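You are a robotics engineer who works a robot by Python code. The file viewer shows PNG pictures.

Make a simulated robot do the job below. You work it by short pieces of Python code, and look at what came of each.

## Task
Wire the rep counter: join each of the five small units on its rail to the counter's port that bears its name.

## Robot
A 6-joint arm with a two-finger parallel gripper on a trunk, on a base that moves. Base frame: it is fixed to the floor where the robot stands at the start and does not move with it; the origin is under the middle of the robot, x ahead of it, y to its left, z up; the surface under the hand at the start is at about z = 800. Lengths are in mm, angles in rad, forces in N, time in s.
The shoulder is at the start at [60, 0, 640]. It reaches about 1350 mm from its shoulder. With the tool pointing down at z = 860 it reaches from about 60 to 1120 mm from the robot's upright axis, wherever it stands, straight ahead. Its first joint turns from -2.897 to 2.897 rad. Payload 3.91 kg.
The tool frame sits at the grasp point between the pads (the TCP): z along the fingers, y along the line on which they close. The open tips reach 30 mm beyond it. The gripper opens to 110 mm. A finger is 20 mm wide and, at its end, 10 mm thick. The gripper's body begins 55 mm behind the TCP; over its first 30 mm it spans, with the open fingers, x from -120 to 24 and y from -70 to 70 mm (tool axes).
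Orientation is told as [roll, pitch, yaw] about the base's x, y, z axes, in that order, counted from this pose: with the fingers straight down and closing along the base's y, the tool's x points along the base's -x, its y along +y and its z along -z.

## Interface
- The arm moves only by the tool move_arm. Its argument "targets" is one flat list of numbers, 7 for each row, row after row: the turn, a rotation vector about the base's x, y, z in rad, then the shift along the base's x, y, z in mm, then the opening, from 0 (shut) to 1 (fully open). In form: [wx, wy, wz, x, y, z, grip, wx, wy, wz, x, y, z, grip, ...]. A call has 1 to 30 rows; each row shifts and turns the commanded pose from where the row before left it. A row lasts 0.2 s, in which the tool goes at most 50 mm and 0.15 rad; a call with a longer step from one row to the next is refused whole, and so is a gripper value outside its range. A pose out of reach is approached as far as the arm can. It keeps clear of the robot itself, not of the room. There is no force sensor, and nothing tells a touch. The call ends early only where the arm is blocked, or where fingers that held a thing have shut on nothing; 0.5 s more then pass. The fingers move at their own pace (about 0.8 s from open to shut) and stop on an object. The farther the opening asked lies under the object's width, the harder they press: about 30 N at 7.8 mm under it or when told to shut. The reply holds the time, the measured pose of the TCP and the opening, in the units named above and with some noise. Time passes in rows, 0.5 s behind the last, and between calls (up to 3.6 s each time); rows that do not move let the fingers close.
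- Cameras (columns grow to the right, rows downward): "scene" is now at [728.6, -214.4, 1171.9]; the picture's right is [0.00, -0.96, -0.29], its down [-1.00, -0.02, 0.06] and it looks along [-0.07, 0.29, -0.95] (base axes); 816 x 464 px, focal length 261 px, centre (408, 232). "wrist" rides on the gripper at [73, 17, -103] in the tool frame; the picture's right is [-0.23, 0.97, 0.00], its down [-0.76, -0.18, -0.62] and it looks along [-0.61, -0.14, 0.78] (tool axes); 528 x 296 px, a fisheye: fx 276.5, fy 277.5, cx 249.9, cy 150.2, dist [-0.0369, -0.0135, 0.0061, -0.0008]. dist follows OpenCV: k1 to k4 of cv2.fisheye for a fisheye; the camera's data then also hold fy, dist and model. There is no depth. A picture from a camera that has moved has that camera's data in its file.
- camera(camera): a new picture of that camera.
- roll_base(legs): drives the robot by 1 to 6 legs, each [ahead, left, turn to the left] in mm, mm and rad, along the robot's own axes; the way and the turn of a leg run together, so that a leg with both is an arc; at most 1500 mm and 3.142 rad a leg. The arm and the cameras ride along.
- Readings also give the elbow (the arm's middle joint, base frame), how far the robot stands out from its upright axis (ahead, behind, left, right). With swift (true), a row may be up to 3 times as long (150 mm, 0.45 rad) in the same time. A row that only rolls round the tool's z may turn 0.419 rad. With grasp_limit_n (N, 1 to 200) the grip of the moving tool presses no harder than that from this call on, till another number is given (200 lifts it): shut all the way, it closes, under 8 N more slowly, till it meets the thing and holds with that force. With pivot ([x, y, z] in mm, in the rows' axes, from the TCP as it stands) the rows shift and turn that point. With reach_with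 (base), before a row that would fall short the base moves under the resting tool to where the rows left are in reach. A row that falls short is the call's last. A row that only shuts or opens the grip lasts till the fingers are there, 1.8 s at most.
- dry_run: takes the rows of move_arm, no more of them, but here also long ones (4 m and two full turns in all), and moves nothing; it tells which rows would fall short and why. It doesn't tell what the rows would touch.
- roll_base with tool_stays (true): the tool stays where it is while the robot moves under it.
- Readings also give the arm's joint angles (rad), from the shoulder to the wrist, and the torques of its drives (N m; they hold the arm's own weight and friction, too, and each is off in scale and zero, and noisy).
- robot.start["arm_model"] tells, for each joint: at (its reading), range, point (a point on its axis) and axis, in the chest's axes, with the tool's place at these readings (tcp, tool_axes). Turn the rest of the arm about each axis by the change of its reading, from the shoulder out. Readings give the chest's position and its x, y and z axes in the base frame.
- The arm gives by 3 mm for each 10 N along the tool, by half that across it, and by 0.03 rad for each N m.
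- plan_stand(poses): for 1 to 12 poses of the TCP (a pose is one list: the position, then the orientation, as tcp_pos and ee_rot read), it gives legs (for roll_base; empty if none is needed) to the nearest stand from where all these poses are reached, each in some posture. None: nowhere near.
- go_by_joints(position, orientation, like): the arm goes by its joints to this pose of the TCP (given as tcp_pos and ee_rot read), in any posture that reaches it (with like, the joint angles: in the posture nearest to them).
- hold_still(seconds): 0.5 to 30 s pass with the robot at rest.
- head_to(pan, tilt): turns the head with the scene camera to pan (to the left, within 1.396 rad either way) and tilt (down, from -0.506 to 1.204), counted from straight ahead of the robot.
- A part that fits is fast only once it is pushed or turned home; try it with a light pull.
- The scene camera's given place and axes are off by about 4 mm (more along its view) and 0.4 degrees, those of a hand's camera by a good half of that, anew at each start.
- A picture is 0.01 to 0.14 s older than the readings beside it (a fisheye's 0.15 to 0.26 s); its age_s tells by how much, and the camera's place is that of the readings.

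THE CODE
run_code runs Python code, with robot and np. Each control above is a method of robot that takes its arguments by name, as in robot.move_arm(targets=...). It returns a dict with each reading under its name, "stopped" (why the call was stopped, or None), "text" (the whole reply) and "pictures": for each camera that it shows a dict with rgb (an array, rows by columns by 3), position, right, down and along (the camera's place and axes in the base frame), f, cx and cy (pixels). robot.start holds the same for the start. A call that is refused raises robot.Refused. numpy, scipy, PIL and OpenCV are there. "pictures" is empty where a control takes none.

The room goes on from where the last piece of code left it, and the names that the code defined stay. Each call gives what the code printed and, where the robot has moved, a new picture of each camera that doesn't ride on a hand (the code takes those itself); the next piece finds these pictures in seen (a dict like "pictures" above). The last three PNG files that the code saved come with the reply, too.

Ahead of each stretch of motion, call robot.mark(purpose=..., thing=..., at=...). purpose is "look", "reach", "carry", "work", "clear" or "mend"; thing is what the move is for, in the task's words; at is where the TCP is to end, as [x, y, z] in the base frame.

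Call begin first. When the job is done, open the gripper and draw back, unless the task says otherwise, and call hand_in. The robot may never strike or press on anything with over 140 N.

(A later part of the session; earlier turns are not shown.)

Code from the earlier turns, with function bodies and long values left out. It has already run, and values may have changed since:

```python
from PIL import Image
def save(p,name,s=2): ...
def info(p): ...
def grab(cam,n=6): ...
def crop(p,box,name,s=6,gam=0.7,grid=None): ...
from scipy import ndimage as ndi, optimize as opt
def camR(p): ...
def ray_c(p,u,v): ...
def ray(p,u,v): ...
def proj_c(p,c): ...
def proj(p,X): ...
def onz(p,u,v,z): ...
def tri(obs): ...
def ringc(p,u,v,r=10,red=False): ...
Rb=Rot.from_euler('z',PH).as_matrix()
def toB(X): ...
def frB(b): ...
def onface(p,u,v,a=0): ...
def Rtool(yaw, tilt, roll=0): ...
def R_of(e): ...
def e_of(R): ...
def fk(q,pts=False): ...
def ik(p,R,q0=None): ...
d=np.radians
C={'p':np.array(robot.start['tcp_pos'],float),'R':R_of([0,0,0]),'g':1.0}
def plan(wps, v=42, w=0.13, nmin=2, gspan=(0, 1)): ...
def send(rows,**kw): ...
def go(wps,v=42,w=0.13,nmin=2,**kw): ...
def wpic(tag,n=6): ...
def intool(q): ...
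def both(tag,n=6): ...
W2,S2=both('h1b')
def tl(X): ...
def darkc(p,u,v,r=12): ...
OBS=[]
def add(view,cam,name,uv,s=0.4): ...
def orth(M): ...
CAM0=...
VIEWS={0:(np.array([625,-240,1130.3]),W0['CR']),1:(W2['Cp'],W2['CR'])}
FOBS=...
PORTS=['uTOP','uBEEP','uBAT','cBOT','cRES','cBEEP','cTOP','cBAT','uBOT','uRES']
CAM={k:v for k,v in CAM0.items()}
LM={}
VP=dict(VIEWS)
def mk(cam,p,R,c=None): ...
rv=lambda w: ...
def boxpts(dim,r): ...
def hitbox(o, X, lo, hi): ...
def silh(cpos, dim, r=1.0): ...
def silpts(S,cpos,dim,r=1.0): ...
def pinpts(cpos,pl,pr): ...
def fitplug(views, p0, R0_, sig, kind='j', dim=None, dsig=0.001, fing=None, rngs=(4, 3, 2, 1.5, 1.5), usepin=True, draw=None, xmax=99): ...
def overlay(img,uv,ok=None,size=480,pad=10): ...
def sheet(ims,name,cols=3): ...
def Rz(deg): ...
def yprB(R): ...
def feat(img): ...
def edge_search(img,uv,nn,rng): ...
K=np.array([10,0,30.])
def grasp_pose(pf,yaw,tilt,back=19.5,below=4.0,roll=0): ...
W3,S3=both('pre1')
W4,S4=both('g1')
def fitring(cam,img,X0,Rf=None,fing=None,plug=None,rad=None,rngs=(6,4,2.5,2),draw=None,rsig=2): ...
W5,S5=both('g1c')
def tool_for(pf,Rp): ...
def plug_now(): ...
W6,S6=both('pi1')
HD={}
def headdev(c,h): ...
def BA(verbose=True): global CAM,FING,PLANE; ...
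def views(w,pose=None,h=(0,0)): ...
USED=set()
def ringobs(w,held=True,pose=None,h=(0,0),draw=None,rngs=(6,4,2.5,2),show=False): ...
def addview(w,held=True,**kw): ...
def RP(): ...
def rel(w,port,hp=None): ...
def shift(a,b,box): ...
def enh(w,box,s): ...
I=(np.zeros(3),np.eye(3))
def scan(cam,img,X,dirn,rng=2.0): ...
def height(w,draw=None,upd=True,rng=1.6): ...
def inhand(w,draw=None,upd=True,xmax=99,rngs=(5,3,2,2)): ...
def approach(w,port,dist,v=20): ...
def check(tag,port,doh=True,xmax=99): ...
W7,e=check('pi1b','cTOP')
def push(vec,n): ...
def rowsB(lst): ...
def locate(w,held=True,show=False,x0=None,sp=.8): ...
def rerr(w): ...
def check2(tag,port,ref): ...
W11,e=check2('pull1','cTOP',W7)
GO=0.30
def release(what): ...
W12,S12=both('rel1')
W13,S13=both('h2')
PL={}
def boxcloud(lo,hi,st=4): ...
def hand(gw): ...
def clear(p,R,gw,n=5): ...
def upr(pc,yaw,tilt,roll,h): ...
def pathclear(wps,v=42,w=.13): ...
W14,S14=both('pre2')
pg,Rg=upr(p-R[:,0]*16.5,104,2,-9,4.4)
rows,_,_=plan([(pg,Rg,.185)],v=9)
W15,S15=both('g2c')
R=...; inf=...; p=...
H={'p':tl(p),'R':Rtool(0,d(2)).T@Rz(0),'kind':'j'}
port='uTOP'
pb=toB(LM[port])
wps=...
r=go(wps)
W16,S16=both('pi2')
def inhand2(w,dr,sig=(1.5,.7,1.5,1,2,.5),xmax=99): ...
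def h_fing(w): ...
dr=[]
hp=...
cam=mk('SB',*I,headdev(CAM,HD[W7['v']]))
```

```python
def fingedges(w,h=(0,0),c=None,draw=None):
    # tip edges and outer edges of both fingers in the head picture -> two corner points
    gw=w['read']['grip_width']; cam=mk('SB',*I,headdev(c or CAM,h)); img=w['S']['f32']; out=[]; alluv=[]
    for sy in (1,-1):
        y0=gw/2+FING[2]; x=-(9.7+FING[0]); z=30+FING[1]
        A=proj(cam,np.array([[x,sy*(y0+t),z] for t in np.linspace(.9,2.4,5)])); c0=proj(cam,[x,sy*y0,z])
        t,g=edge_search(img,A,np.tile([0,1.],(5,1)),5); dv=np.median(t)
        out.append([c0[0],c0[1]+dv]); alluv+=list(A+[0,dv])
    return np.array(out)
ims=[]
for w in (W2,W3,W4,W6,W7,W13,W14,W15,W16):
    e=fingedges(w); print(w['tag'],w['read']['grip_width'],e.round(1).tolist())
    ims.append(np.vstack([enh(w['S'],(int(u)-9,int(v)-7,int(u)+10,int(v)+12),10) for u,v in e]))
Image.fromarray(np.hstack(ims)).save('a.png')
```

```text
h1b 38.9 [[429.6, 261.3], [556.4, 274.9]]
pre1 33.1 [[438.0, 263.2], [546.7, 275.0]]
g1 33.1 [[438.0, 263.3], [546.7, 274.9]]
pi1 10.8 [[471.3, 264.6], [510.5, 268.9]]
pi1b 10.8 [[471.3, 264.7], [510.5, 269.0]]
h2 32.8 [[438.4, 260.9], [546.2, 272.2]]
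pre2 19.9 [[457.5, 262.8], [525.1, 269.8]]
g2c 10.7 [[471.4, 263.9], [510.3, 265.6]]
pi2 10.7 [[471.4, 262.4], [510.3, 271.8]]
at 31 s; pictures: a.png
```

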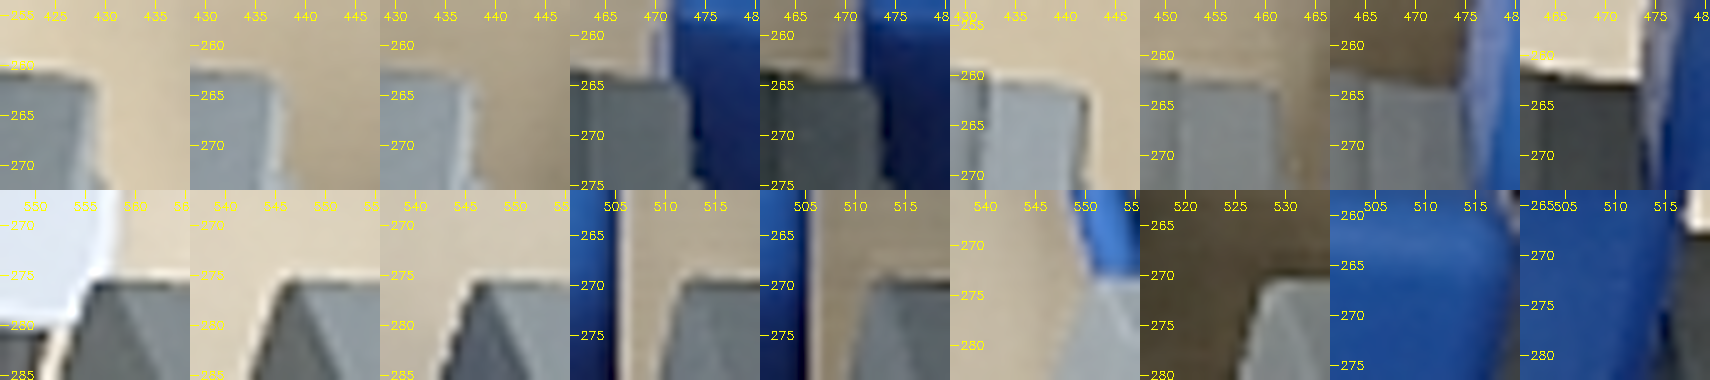

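```python
FS=[(W2,(429,261.5),(556,275.3)),(W3,(437.3,263.3),(546.3,275.2)),(W4,(437.2,263.3),(546,275.1)),(W5,(470.7,266.2),(509.8,271.5)),(W6,(472.6,264.6),(512,269.2)),(W13,(442,261),(550.2,272.4)),(W14,(461.3,263),(528,270.8)),(W15,(474.7,264),None),(W16,(473.7,262.5),None)]
DW=np.zeros(6)
def camat(c,R,dw):
    o=dict(c)
    for k in ('SA','SB'):
        t,Rc=c[k]; o[k]=(t+R.T@dw[:3],rv(R.T@dw[3:]/100)@Rc)
    return o
USED.discard('cTOP'); USED.add('cTOP')
Hsave=dict(H); H={'p':K+(Rtool(0,d(51)).T@Rz(0))@np.array([20.5,0,3.9]),'R':Rtool(0,d(51)).T@Rz(0),'kind':'j'}
v=addview(W12,False); H=Hsave
for w in (W14,W15,W16): addview(w,False)
def BA(verbose=True,hs=.05):
    global CAM,FING,PLANE,DW
    names=sorted({o[2] for o in OBS}); vs=sorted({o[0] for o in OBS})
    grp={}
    for o in OBS: grp.setdefault((o[0],o[1]),[]).append(o)
    grp={k:(np.array([names.index(o[2]) for o in v]),np.array([o[3:5] for o in v]),np.array([o[5] for o in v])) for k,v in grp.items()}
    nv=len(vs); N0=32
    def unpack(x):
        c={}
        for k,e in (('W',x[0:6]),('SA',x[6:12]),('SB',x[6:12]+x[12:18])):
            t,Rc=CAM0[k]; c[k]=(t+Rc@e[:3],Rc@rv(e[3:]/100))
        Y=x[N0:N0+8*nv].reshape(-1,8); V={};Cs={}
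        for y,v in zip(Y,vs):
            V[v]=(VIEWS[v][0]+y[:3],rv(y[3:6]/100)@VIEWS[v][1]); Cs[v]=headdev(camat(c,VIEWS[v][1],x[26:32]),y[6:])
        return c,V,x[N0+8*nv:].reshape(-1,3),Cs,Y
    sig=np.r_[[2.5,2.5,3.5],[.5]*3,[4,4,6],[.8]*3,[.6]*3,[.3]*3,[.7,.4,.5],[20,20,20,.15,1],[3]*3,[.5]*3,np.tile([.5,.5,.5,.2,.2,.2,hs,hs],nv)]
    pi=[names.index(n) for n in PORTS]
    def res(x,det=False):
        c,V,L,Cs,Y=unpack(x); out=[];D={}
        for (v,cm),(ii,uv,s) in grp.items():
            e=proj(mk(cm,*V[v],Cs[v]),L[ii])-uv; out.append((e/s[:,None]).ravel())
            if det: D[v,cm]=[(names[i],ee.round(1).tolist()) for i,ee in zip(ii,e) if np.abs(ee).max()>0.6],float(np.sqrt((e**2).mean()).round(2))
        fe=[]
        for cm,(sx,sy,w),uv,s in FOBS:
            e=proj(mk(cm,np.zeros(3),np.eye(3),Cs[1]),[sx*(9.7+x[18]),sy*(w/2+x[20]),30+x[19]])-uv; out.append(e/s); fe.append(e)
        for w,a,b in FS[1:]:
            cam=mk('SB',*I,camat(c,w['CR'],x[26:32])); g=w['read']['grip_width']
            for sy,uv in ((1,a),(-1,b)):
                if uv: e=proj(cam,[-(9.7+x[18]),sy*(g/2+x[20]),30+x[19]])-uv; out.append(e/.4); fe.append(e)
        B=toB(L[pi]); out.append((B[:,0]-x[21]-x[22]*B[:,1]/100)/0.1); out.append((B[:,2]-35-x[23]-x[24]*B[:,1]/100)/.1)
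        out.append(x[:N0+8*nv]/sig)
        if det: return D,np.array(fe)
        return np.concatenate(out)
    x0=np.r_[np.zeros(N0+8*nv),np.concatenate([LM[n] for n in names])]; x0[21:25]=PLANE
    s=opt.least_squares(res,x0,max_nfev=6); s=opt.least_squares(res,s.x,loss='soft_l1',f_scale=2.5,max_nfev=8); c,V,L,Cs,Y=unpack(s.x); CAM=c; VP.update(V); FING=s.x[18:21]; PLANE=s.x[21:25]; DW=s.x[26:32]
    for n,l in zip(names,L): LM[n]=l
    for y,v in zip(Y,vs): HD[v]=y[6:]
    if verbose:
        print('cost',s.cost,len(s.fun)-len(s.x)); print('W',s.x[:6]); print('S',s.x[6:12],s.x[12:18],'DW',DW); print('fing',FING,'plane',PLANE)
        for y,v in zip(Y,vs): print('view',v,y[:3]@Rb,y[3:6]@Rb,y[6:])
        D,fe=res(s.x,True); print(D); print(fe.round(1).tolist())
        for n in PORTS: print(n,toB(LM[n]))
BA()
def views(w,pose=None,h=(0,0)):
    pose=pose or (w['Cp'],w['CR']); c=headdev(camat(CAM,w['CR'],DW),h); return [(mk('SB',*pose,c),w['S']['f32']),(mk('W',*pose,c),w['f32'])]
def locate(w,held=True,show=False,x0=None,sp=.6):
    x=np.zeros(8); sr=sp/3; sg=np.array([sp,sp,sp,sr,sr,sr,.06,.06]); P=lambda x:(w['Cp']+x[:3],rv(x[3:6]/100)@w['CR'])
    if x0 is not None: x[:3]=x0
    xp=x.copy(); c0=camat(CAM,w['CR'],DW)
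    for it in range(2):
        ob=ringobs(w,held,P(x),x[6:],rngs=(7,4,2.5,2) if it==0 else (3,2,2),show=show and it==1)
        def res(x):
            c=headdev(c0,x[6:]); return np.concatenate([(proj(mk(cm,*P(x),c),LM[n])-uv)/s for cm,n,uv,s in ob]+[(x-xp)/sg])
        s=opt.least_squares(res,x,loss='soft_l1',f_scale=3); x=s.x
    w['pose']=P(x); w['h']=x[6:]
    print('locate: n',[sum(o[0]==c for o in ob) for c in('SB','W')],'max',np.abs(s.fun[:-8]).max().round(1) if ob else None,'dp',(x[:3]@Rb).round(2),'dr',(x[3:6]@Rb).round(2),'h',x[6:].round(2))
    return w['pose'],w['h']
dr=[]
for w in (W15,W16): locate(w,False); hp=inhand2(w,dr)
rel(W16,port,hp); sheet(dr,'b.png',4)
```

```text
cost 67.03829381862616 257
W [-0.604  1.465  1.734 -0.551  0.527 -0.254]
S [-0.717  1.281 -1.74  -0.162 -0.179 -0.408] [-0.098 -0.093 -0.258  0.062  0.09   0.058] DW [-0.688 -0.253  1.059  0.017  0.011  0.101]
fing [-0.057 -0.026  0.906] plane [-4.906 -0.468  8.316  0.031]
view 0 [ 0.156 -0.549 -0.264] [-0.056  0.026 -0.198] [-0. -0.]
view 1 [-0.061 -0.063 -0.24 ] [-0.019  0.051 -0.35 ] [0.043 0.028]
view 2 [0.241 0.043 0.367] [ 0.038 -0.042 -0.061] [ 0.    -0.006]
view 3 [-0.562  0.672  0.209] [-0.07  -0.045  0.216] [-0.023  0.042]
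view 4 [ 0.377 -0.335 -0.212] [-0.001  0.016  0.109] [-0.047  0.089]
view 5 [ 0.156 -0.374 -0.256] [-0.018  0.016 -0.038] [ 0.19 -0.13]
view 6 [-0.501  0.369  0.282] [ 0.146  0.029 -0.091] [0.011 0.011]
view 7 [-0.298  0.209  0.49 ] [-0.088 -0.018 -0.101] [-0.054 -0.039]
view 8 [-0.217  0.071 -0.503] [-0.103  0.028  0.1  ] [-0.001 -0.02 ]
view 9 [-0.011 -0.394  0.182] [-0.002 -0.009 -0.005] [-0.007 -0.003]
view 10 [ 0.673  0.381 -0.053] [ 0.025 -0.02   0.45 ] [0. 0.]
{(0, 'SA'): ([], 0.12), (0, 'W'): ([], 0.15), (1, 'SA'): ([], 0.11), (1, 'SB'): ([], 0.14), (1, 'W'): ([('h7', [0.7, 0.1])], 0.2), (2, 'SB'): ([], 0.15), (2, 'W'): ([], 0.01), (3, 'SB'): ([], 0.1), (3, 'W'): ([('uRES', [0.6, 0.8])], 0.75), (4, 'SB'): ([], 0.09), (4, 'W'): ([], 0.08), (5, 'SB'): ([], 0.08), (5, 'W'): ([], 0.08), (6, 'SB'): ([], 0.04), (6, 'W'): ([], 0.04), (7, 'SB'): ([], 0.09), (7, 'W'): ([], 0.15), (8, 'SB'): ([], 0.01), (8, 'W'): ([], 0.03), (9, 'SB'): ([], 0.02), (9, 'W'): ([], 0.01), (10, 'W'): ([], 0.04)}
[[-0.7, -0.6], [-0.9, -0.5], [-0.1, -0.0], [-0.1, -0.3], [-0.2, 1.2], [-0.8, 0.2], [-0.3, -0.1], [-0.4, 0.9], [0.0, -0.2], [0.4, 0.6], [0.2, 0.0], [-0.3, -0.1], [0.3, 0.1], [0.0, 0.0], [-0.0, 0.8], [0.1, -0.3], [0.1, 0.1], [-0.1, -0.3], [0.2, 0.2], [0.1, 0.3], [-0.5, 0.0], [0.5, -0.6], [0.1, 0.5], [-0.6, -0.1]]
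uTOP [ -6.614 365.856  43.435]
uBEEP [ -6.223 285.593  43.397]
uBAT [ -5.818 195.941  43.361]
cBOT [-5.35  95.987 43.359]
cRES [-5.129 45.717 43.339]
cBEEP [-4.905 -4.352 43.323]
cTOP [ -4.659 -54.324  43.295]
cBAT [  -4.454 -104.384   43.291]
uBOT [  -3.955 -204.572   43.241]
uRES [  -3.387 -314.757   43.212]
locate: n [1, 1] max 0.1 dp [-0.02 -0.4   0.19] dr [-0.01 -0.01  0.01] h [-0.01 -0.01]
inhand [-16.449   0.037  28.676] {'n': [68, 20], 'rms': 0.39, 'x': array([-0.02,  0.  ,  0.2 ,  0.66, -1.7 ,  0.01, -0.02,  0.2 ,  0.04])}
locate: n [0, 2] max 0.3 dp [ 0.89  0.49 -0.06] dr [ 0.02 -0.02  0.37] h [0. 0.]
inhand [-16.483   0.017  28.979] {'n': [71, 25], 'rms': 0.32, 'x': array([ 0.02, -0.01, -0.1 ,  0.19,  0.34,  0.12, -0.03,  0.14, -0.01])}
front-port [-66.25   0.91  -0.72] tip-port [-52.25   0.97  -0.8 ] ypr [0.25 0.33 0.2 ]
at 31 s; pictures: b.png
```

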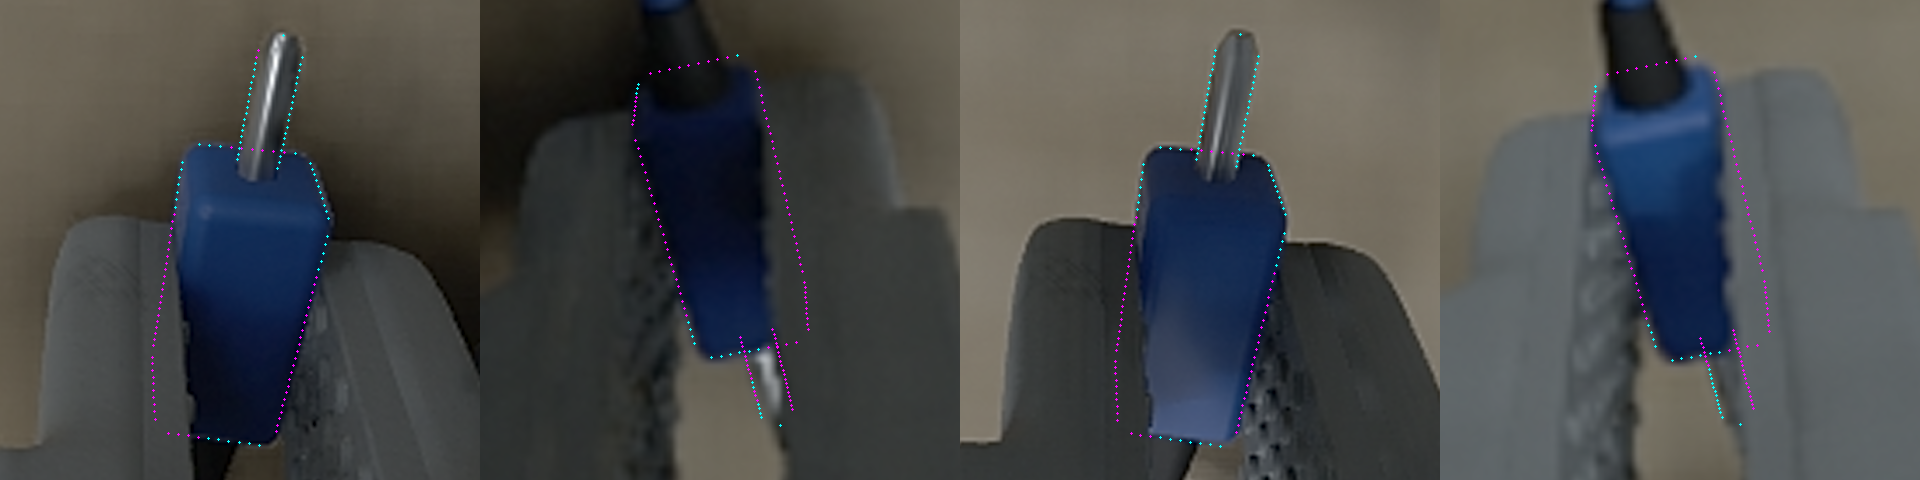

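```python
H['p']=np.array([-16.48,0,28.95])
def go(wps,v=42,w=0.13,nmin=2,settle=1,**kw):
    rows,P,RR=plan(wps,v,w,nmin); rows=np.array(list(rows)+[[0,0,0,0,0,0,rows[-1][6]]]*settle); assert len(rows)<=30,len(rows)
    dr=robot.dry_run(targets=[float(x) for x in rows.ravel()])
    if 'every row is in reach' not in dr['text']: raise RuntimeError(dr['text'])
    return send(rows,**kw)
wps=[(*tool_for(LM[port]+RP()@[-18.8,-.4,0],RP()),0)]; assert pathclear(wps,20)>10
go(wps,20,settle=2)
W17,S17=both('pi2b'); locate(W17,show=True); dr=[]; hp=inhand2(W17,dr); rel(W17,port)
def portov(w,port,i=1):
    cam,img=views(w,w['pose'],w['h'])[i]; an=np.linspace(0,6.28,24)
    return overlay(img,proj(cam,np.r_[LM[port]+np.c_[0*an,9.15*np.cos(an),9.15*np.sin(an)]@RP().T,LM[port]+np.outer(np.arange(0,-20,-2),RP()[:,0])]))
dr.append(portov(W17,port)); sheet(dr,'a.png'); crop(W17,(0,0,528,296),'b.png',3)
```

```text
4 rows; clearance [16.9, 14.8, 15.0, 15.2, 15.3] (14.8, 'head', 'uTOP')
t 31.9 stopped None tcpB [-44.  364.3  73. ] err [-1.1 -0.9  1.2] rerr [-0.004  0.003  0.003] grip 10.7 q [-0.496, 0.312, 0.0, 1.541, -0.014, 1.255, 0.298]
W uTOP {'uv': array([264.813, 152.87 ]), 'r': np.float64(9.18), 'n': 28, 'rms': 0.1, 'sh': array([ 0.1, -0.1])} False
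W uBEEP {'uv': array([150.226, 172.526]), 'r': np.float64(9.04), 'n': 85, 'rms': 0.1, 'sh': array([-0.06, -0.04])} True
W uBAT {'uv': array([ 66.856, 186.386]), 'r': np.float64(9.04), 'n': 86, 'rms': 0.08, 'sh': array([ 0.1 , -0.08])} True
W cBOT {'uv': array([ 15.886, 194.556]), 'r': np.float64(9.04), 'n': 89, 'rms': 0.09, 'sh': array([-0.05,  0.14])} True
locate: n [0, 3] max 0.8 dp [-0.86 -0.57 -0.51] dr [-0.13  0.05  0.03] h [0. 0.]
inhand [-16.84    0.097  28.71 ] {'n': [29, 52], 'rms': 0.41, 'x': array([ 0.35,  0.1 ,  0.25,  0.49,  0.84,  0.27, -0.1 ,  0.04, -0.  ])}
front-port [-19.68  -1.    -0.52] tip-port [-5.68 -0.99 -0.53] ypr [ 0.02  0.03 -0.08]
at 32 s; pictures: scene, a.png, b.png
```

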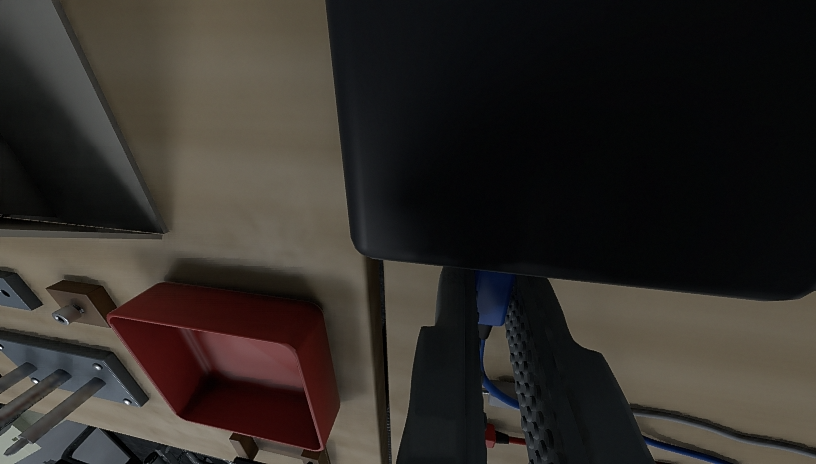

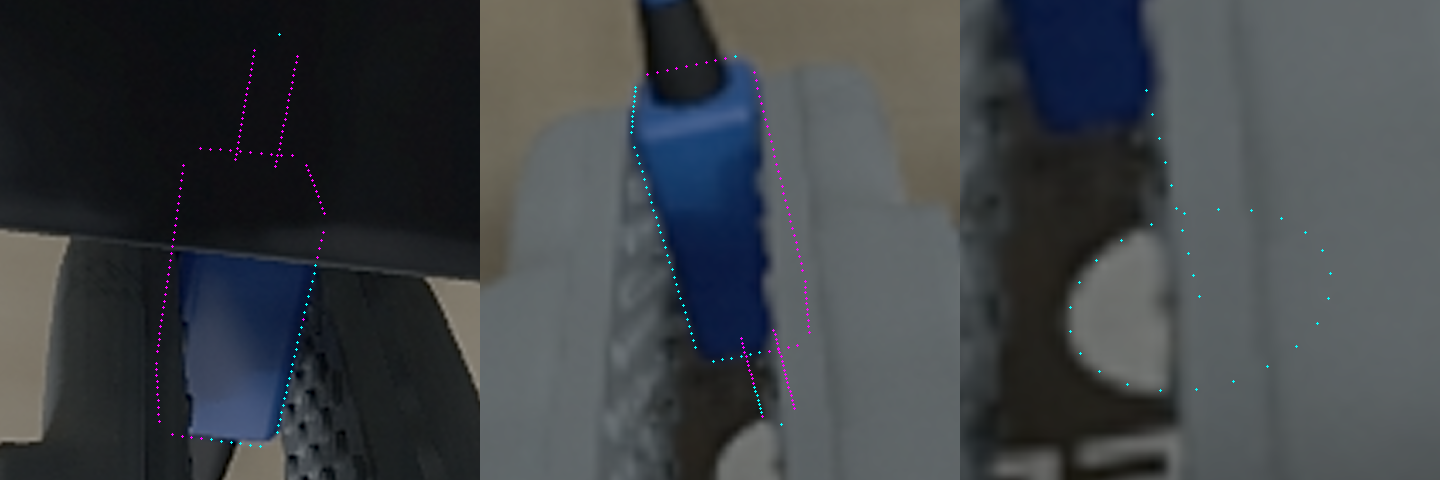

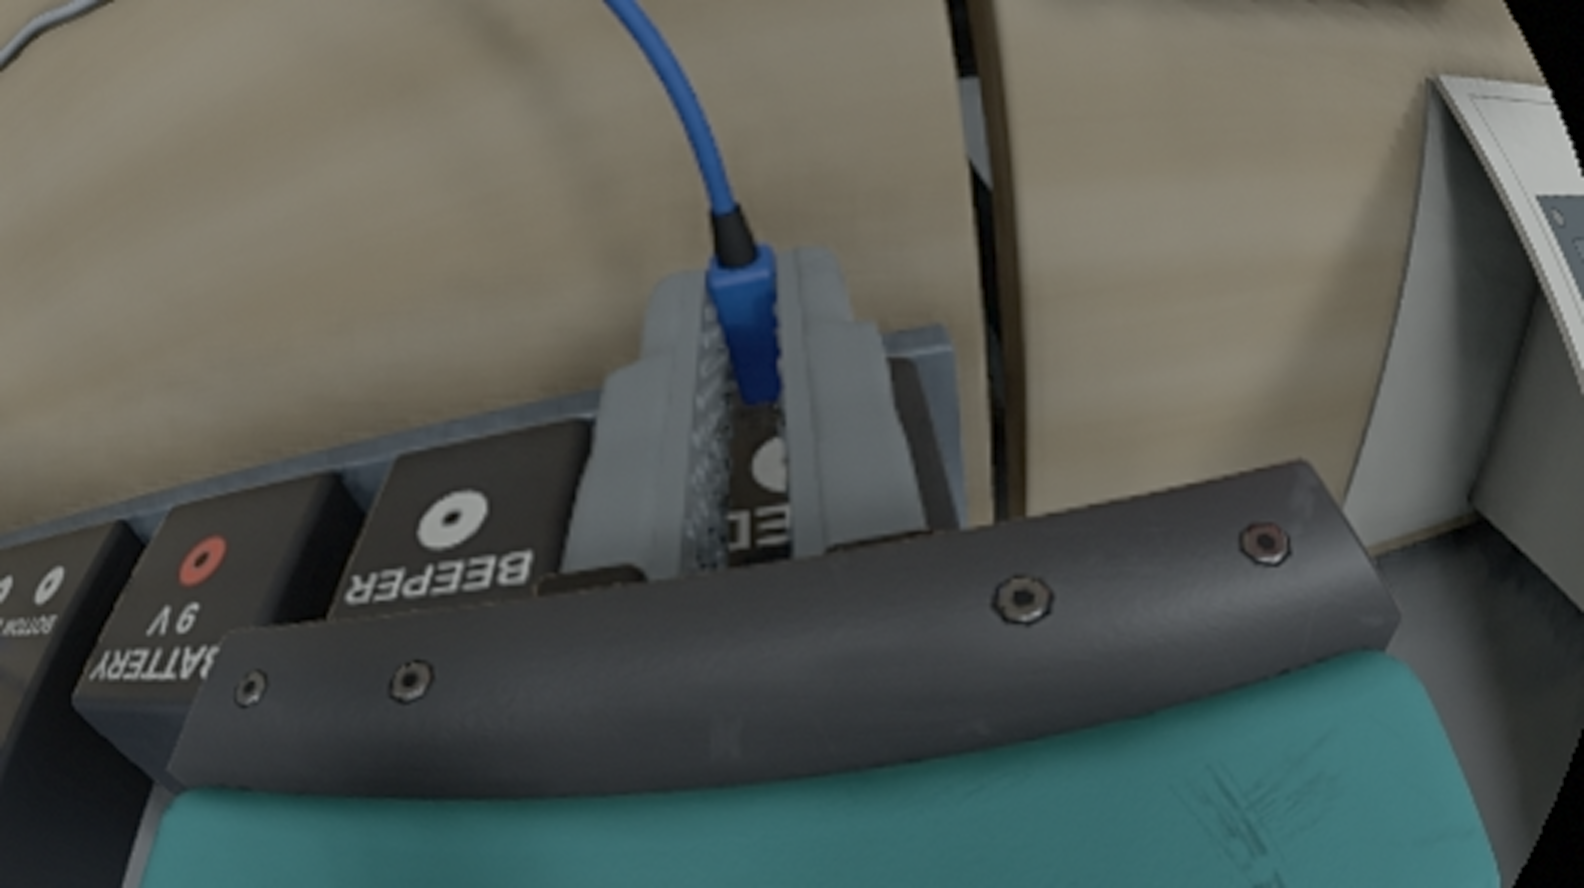

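```python
robot.mark(purpose='work',thing='blue plug into the TOP REED unit',at=[float(x) for x in C['p']+RP()@[19.7,.9,.5]])
send(rowsB([(2.5,.9,.5),(3.2,0,0),(2.5,0,0),(2,0,0),(0,0,0)]))
USED.add('uTOP')
W18,e=check2('in2a',port,W17); print(W17['read']['joint torques'])
```

```text
t 33.1 stopped None tcpB [-35.3 364.7  73.7] err [-2.6 -1.6  1.4] rerr [-0.004  0.009  0.003] grip 10.7 q [-0.492, 0.33, 0.0, 1.515, -0.012, 1.269, 0.295]
locate: n [0, 3] max 0.5 dp [-1.93 -0.96 -0.95] dr [-0.33  0.04 -0.08] h [0. 0.]
front-port [-10.55  -0.55  -0.46] tip-port [ 3.45 -0.57 -0.47] ypr [-0.05  0.03 -0.19]
head shift: finger (np.float64(0.0), np.float64(0.0), 0.51) plug back (np.float64(-0.2), np.float64(0.2), 0.97) torques [-3.06, -46.4, 1.19, -23.73, -0.35, -0.9, -0.15]
[-4.41, -46.04, 2.57, -21.26, -0.17, 0.06, -0.05]
at 33 s; pictures: scene, in.png
```

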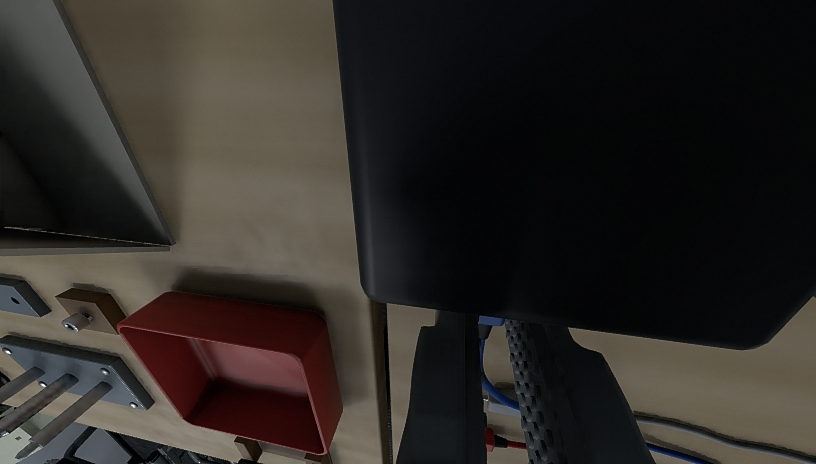

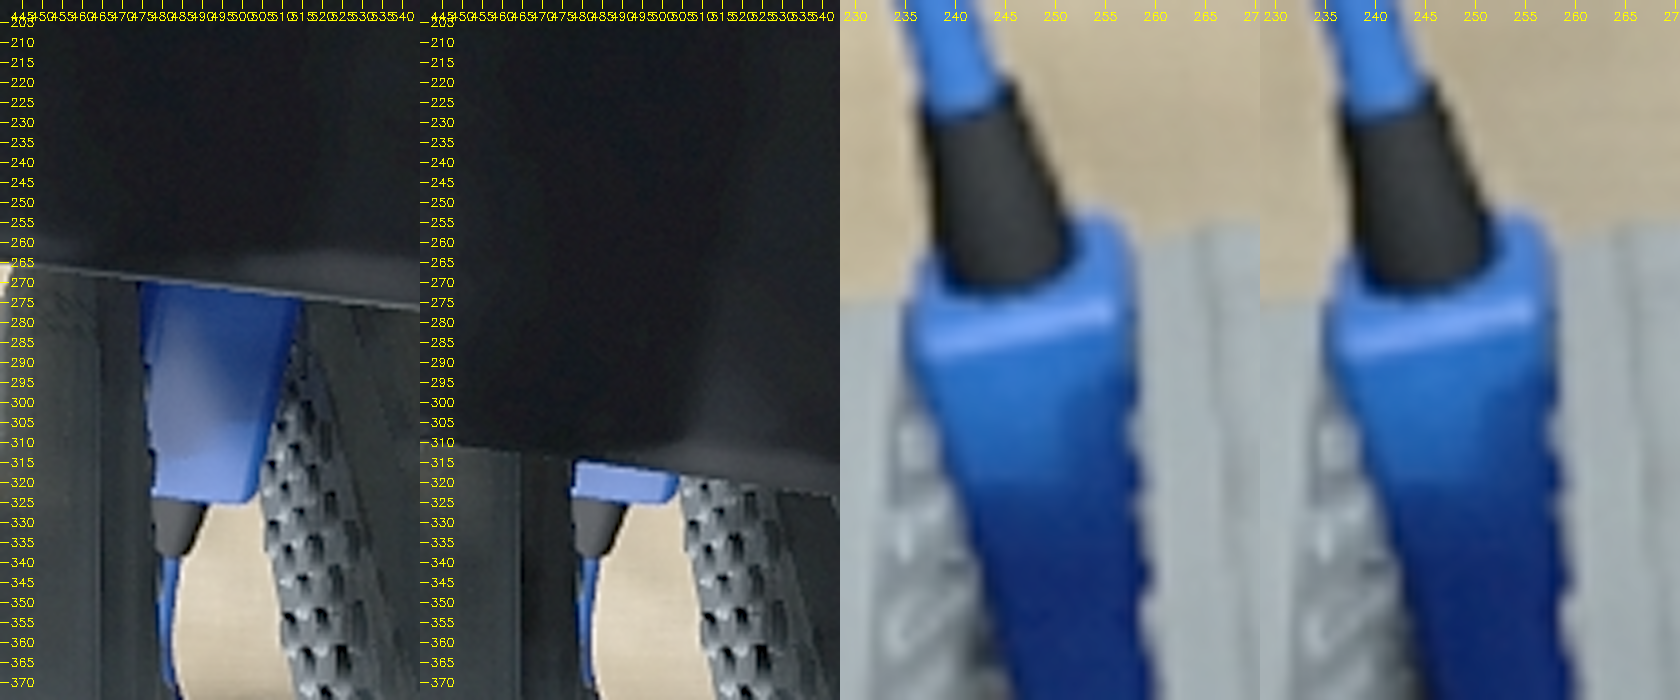

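```python
def rowsP(lst):  # (da, db, dz, pitch) about the plug's front
    out=[]; R=C['R'].copy()
    for a,b,z,pt in lst:
        w=RP()[:,1]*pt; Rn=rv(w)@R; out.append(np.r_[w,RP()@[a,b,z]+(R-Rn)@H['p'],C['g']]); R=Rn
    return out
send(rowsP([(3,.3,0,-.004),(4,0,0,-.002),(3,0,0,-.002),(2,0,0,-.002),(1.8,0,0,-.002),(0,0,0,0)]))
W19,e=check2('in2b',port,W17); print('wrist slip',shift(W17['f32'],W19['f32'],(232,66,262,100)))
crop(W19,(120,40,340,200),'a.png',5)
```

```text
t 34.4 stopped None tcpB [-25.2 365.5  73.1] err [-6.  -1.1  1. ] rerr [-0.005  0.018 -0.001] grip 10.7 q [-0.49, 0.347, 0.0, 1.492, -0.014, 1.274, 0.298]
locate: n [0, 2] max 0.1 dp [-6.23 -0.77 -0.06] dr [-0.24  0.04  0.06] h [0. 0.]
front-port [-1.04  0.    0.43] tip-port [12.95  0.01  0.59] ypr [ 0.04 -0.66 -0.14]
head shift: finger (np.float64(-0.2), np.float64(0.0), 0.24) plug back (np.float64(-0.2), np.float64(3.2), 0.15) torques [-2.77, -43.71, 1.66, -27.32, -0.48, -4.72, -0.14]
wrist slip (np.float64(0.2), np.float64(0.0), 0.98)
at 34 s; pictures: scene, in.png, a.png
```

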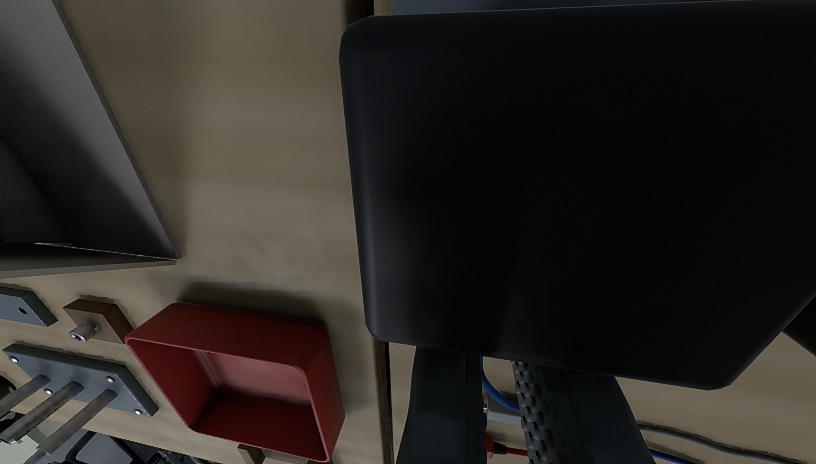

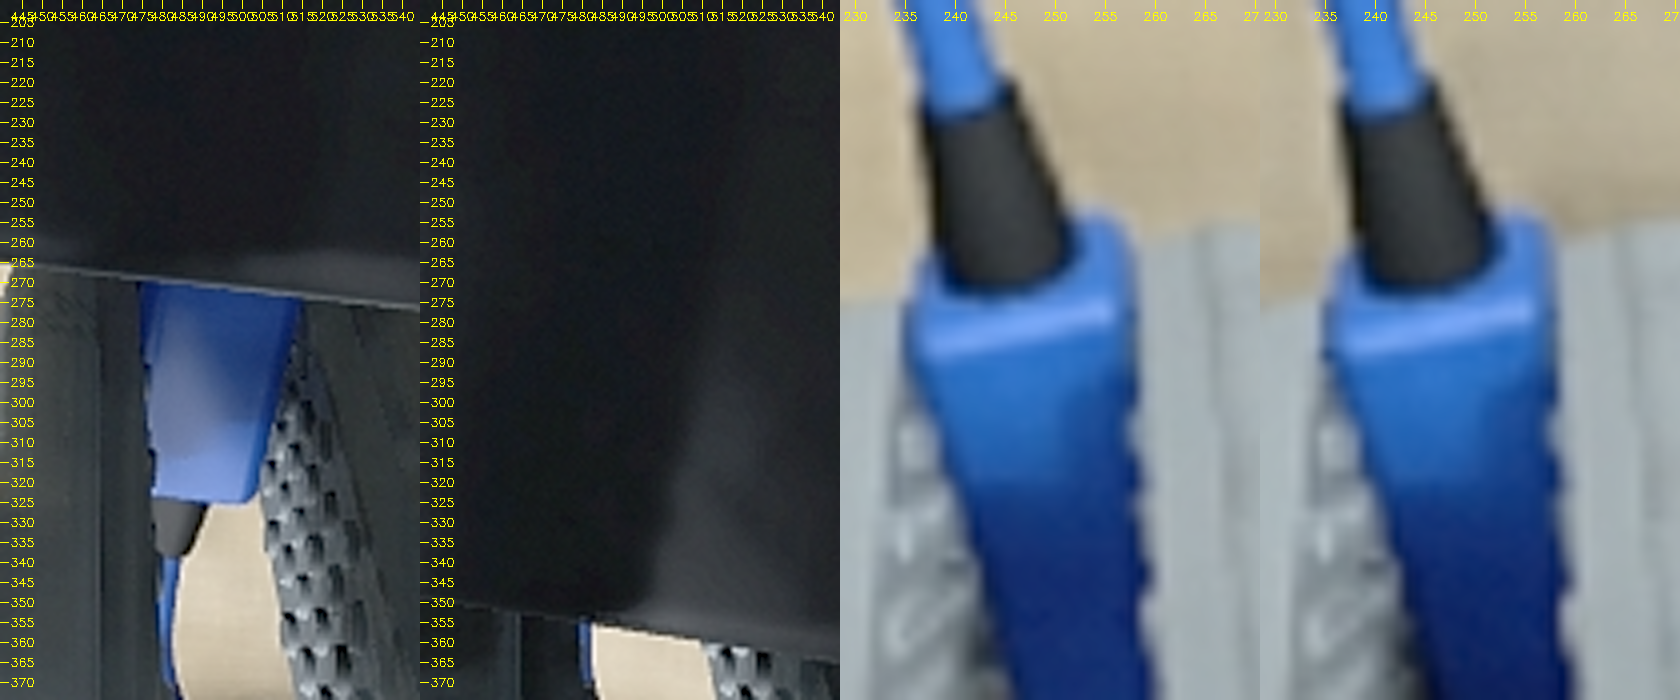

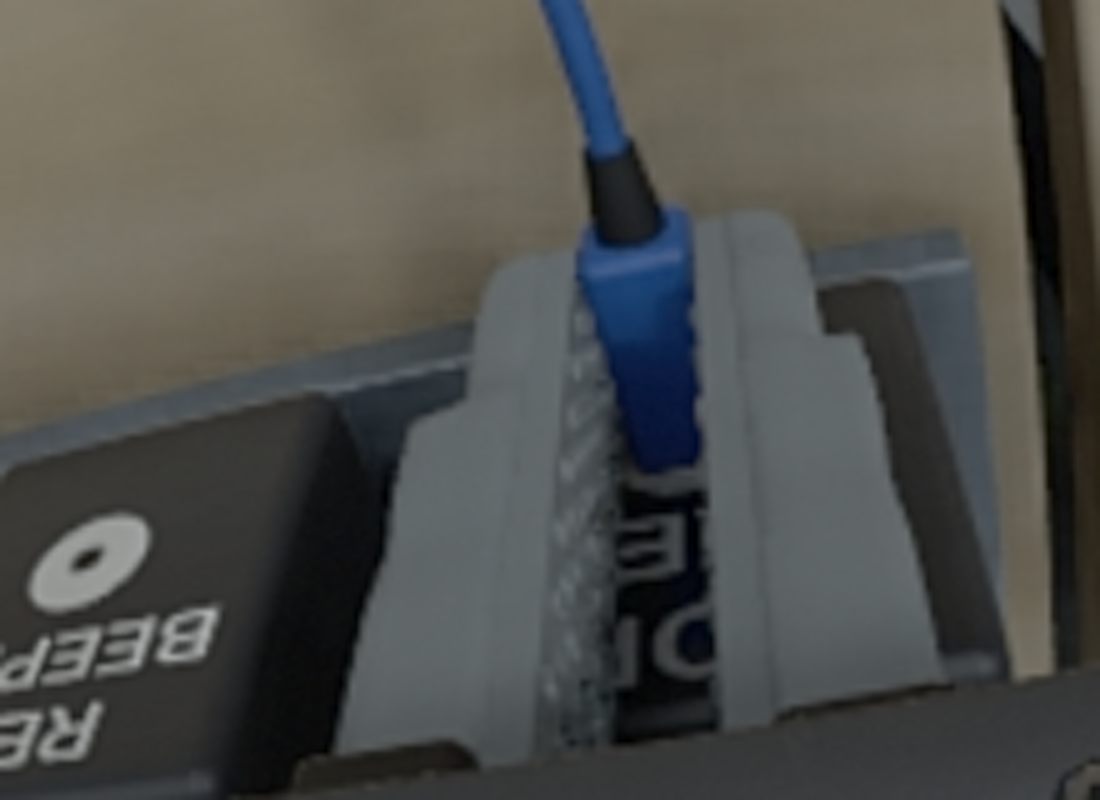

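```python
robot.mark(purpose='work',thing='light pull on the blue plug in TOP REED',at=[float(x) for x in C['p']+RP()@[-6,0,0]])
send(rowsP([(-3,0,0,.007),(-2,0,0,.005),(-1,0,0,0),(0,0,0,0)]))
W20,e=check2('pull2',port,W17)
print('W11 again'); Hs=dict(H); H={'p':K+(Rtool(0,d(51)).T@Rz(0))@np.array([20,0,3.9]),'R':Rtool(0,d(51)).T@Rz(0),'kind':'j'}; USED.discard('cTOP'); locate(W7); height(W7); inhand(W7); rel(W7,'cTOP'); USED.add('cTOP'); locate(W11,sp=2); rel(W11,'cTOP'); H=Hs
Image.fromarray(np.hstack([enh(w,(225,105,285,165),10) for w in (W19,W20)])).save('a.png')
```

```text
t 35.2 stopped None tcpB [-25.2 365.5  73. ] err [-0.3 -1.1  0.7] rerr [-0.005  0.004 -0.001] grip 10.7 q [-0.49, 0.342, 0.0, 1.496, -0.016, 1.271, 0.298]
locate: n [0, 2] max 0.0 dp [-0.32 -0.69  0.06] dr [-0.08  0.03 -0.13] h [0. 0.]
front-port [-1.13  0.06  0.56] tip-port [12.87  0.04  0.55] ypr [-0.07  0.02 -0.05]
head shift: finger (np.float64(-0.6), np.float64(-0.6), 0.25) plug back (np.float64(0.2), np.float64(5.0), 0.14) torques [-3.16, -49.05, 1.45, -23.93, -0.13, -0.63, -0.15]
W11 again
locate: n [5, 7] max 1.2 dp [ 0.16 -0.36 -0.27] dr [-0.03  0.01 -0.04] h [ 0.2  -0.14]
height: front (0.15, 0.96) back (-0.1, 0.88) relief (0.28, 0.88) dz 0.12
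inhand [-5.73  0.25 43.04] back/side/below [20.04  0.25  4.02] {'n': [65], 'rms': 0.33, 'x': array([ 0.04,  0.25, -0.  , -0.  , -0.  , -0.02, -0.31, -0.04, -0.06])}
front-port [-16.68   0.26  -0.12] tip-port [-2.68  0.19 -0.12] ypr [-0.29  0.01 -0.02]
locate: n [3, 6] max 0.8 dp [ 1.45 -0.09 -0.3 ] dr [-0.13 -0.02 -0.15] h [-0.01 -0.03]
front-port [-0.09  0.23 -0.15] tip-port [13.91  0.14 -0.14] ypr [-0.35 -0.01 -0.08]
at 35 s; pictures: scene, pu.png, a.png
```

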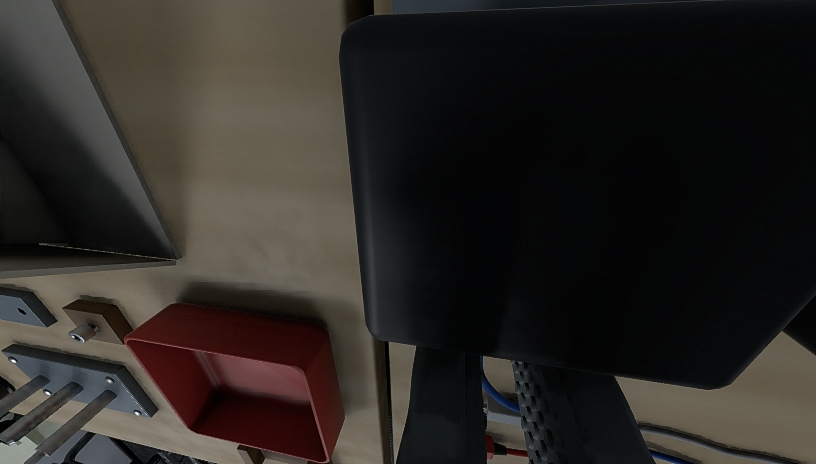

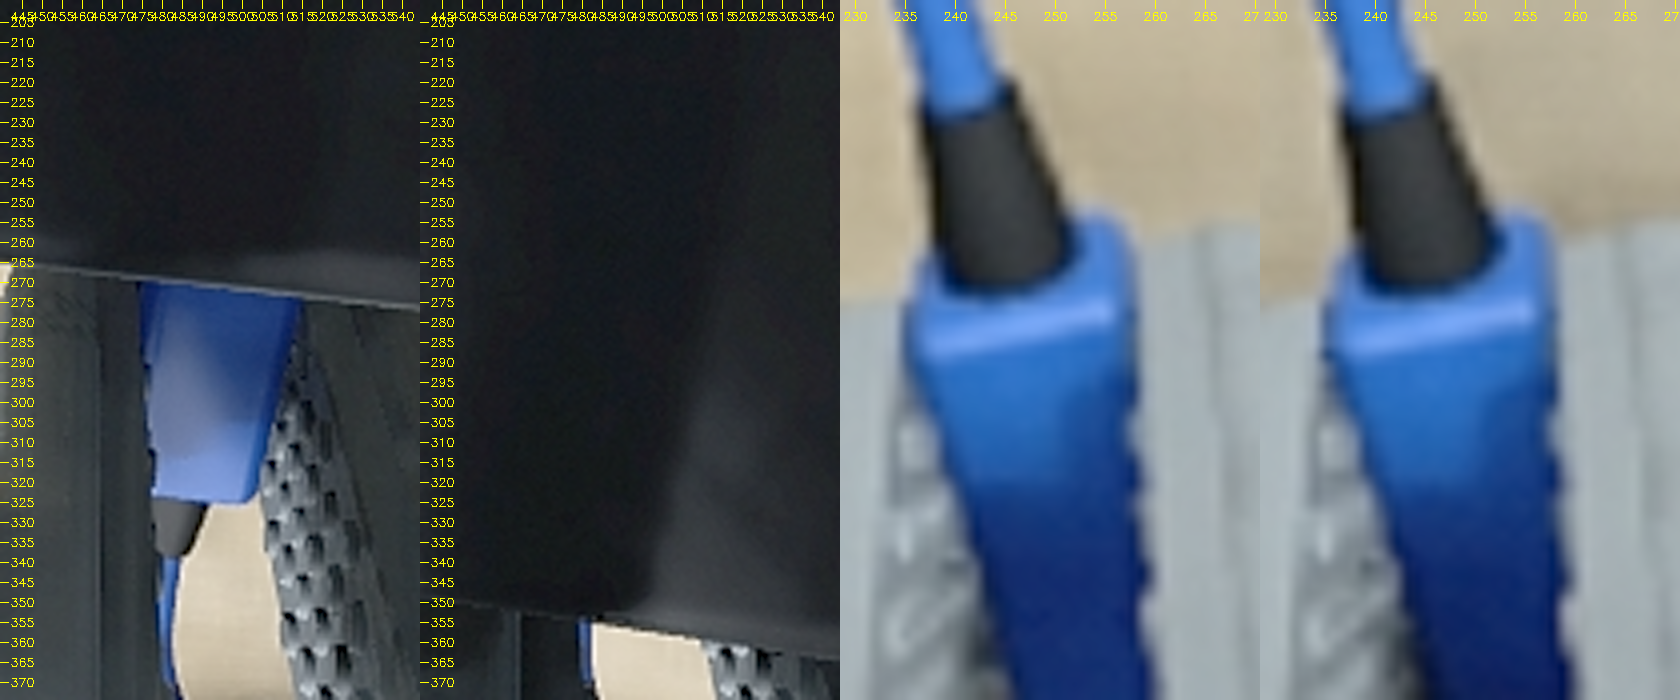

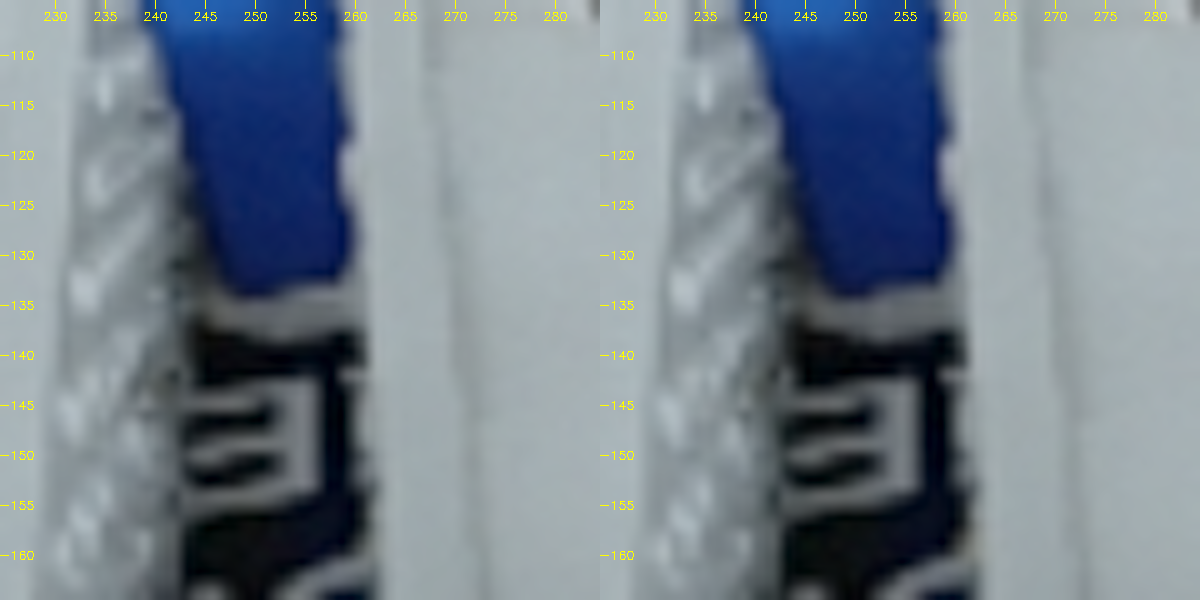

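```python
send(rowsP([(-1,0,0,0),(0,0,0,0),(0,0,0,0)]))
W21,e=check2('pull2',port,W17); print(shift(W19['f32'],W21['f32'],(244,136,259,158)),shift(W19['f32'],W21['f32'],(122,138,154,166)))
```

```text
t 36.0 stopped None tcpB [-25.3 365.5  72.9] err [ 0.6 -1.1  0.6] rerr [-0.007 -0.    -0.002] grip 10.7 q [-0.492, 0.34, 0.0, 1.499, -0.017, 1.265, 0.3]
locate: n [0, 2] max 0.0 dp [ 0.69 -0.71 -0.01] dr [-0.04  0.03 -0.12] h [0. 0.]
front-port [-1.12  0.05  0.48] tip-port [12.88  0.03  0.48] ypr [-0.07  0.02 -0.02]
head shift: finger (np.float64(-4.6), np.float64(-1.6), 0.24) plug back (np.float64(-0.8), np.float64(1.8), 0.16) torques [-3.77, -52.24, 2.91, -21.75, 0.05, 0.69, 0.0]
(np.float64(0.0), np.float64(0.2), 0.97) (np.float64(0.0), np.float64(0.4), 0.99)
at 36 s; pictures: scene, pu.png
```

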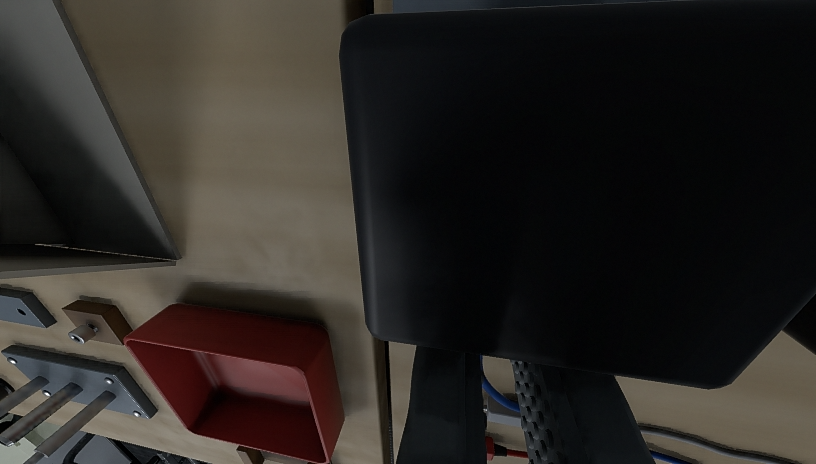

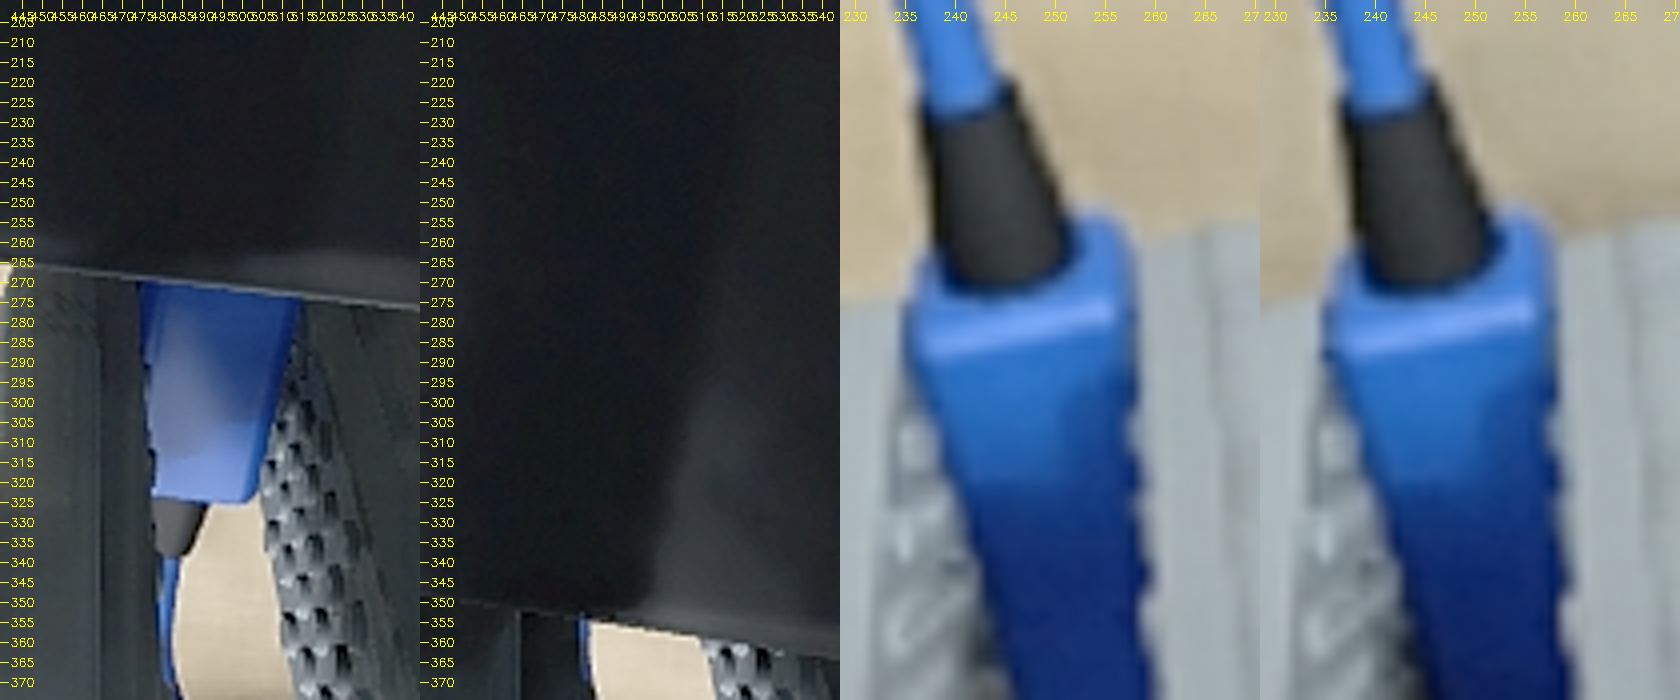

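```python
robot.mark(purpose='clear',thing='blue plug in the TOP REED unit',at=[float(x) for x in C['p']+Rb@[-6,0,35]])
send([[0,0,0,0,0,0,GO]])
w0=(C['p']+Rb@np.array([-6,0,35.]),C['R'],GO)
robot.mark(purpose='reach',thing='left plug of the grey lead',at=[float(x) for x in frB((-157,307,27))])
wps=[w0,(frB((-155,290,135)),Rtool(d(88),d(32)),GO)]; pathclear(wps)
go(wps,settle=0)
W22,S22=both('h3')
crop(W22,(0,0,528,296),'a.png',3,grid=50); crop(S22,(0,0,816,464),'b.png',2,grid=50)
```

```text
t 36.9 stopped None tcpB [-27.  365.3  73.2] err [-1.1 -1.3  0.9] rerr [ 0.001 -0.    -0.   ] grip 33.3 q [-0.489, 0.339, 0.0, 1.499, -0.01, 1.265, 0.295]
15 rows; clearance [8.9, 12.2, 17.1, 21.2, 25.9, 31.7, 38.2, 45.5, 53.6, 62.4, 72.0, 82.6, 94.3, 104.1, 105.1, 105.6] (8.9, 'tips', 'uTOP')
t 40.4 stopped None tcpB [-156.   289.4  136.9] err [-1.  -0.6  1.9] rerr [-0.001  0.    -0.   ] grip 33.3 q [-0.265, 0.068, 0.0, 1.796, 0.585, 1.264, -1.642]
at 40 s; pictures: scene, a.png, b.png
```

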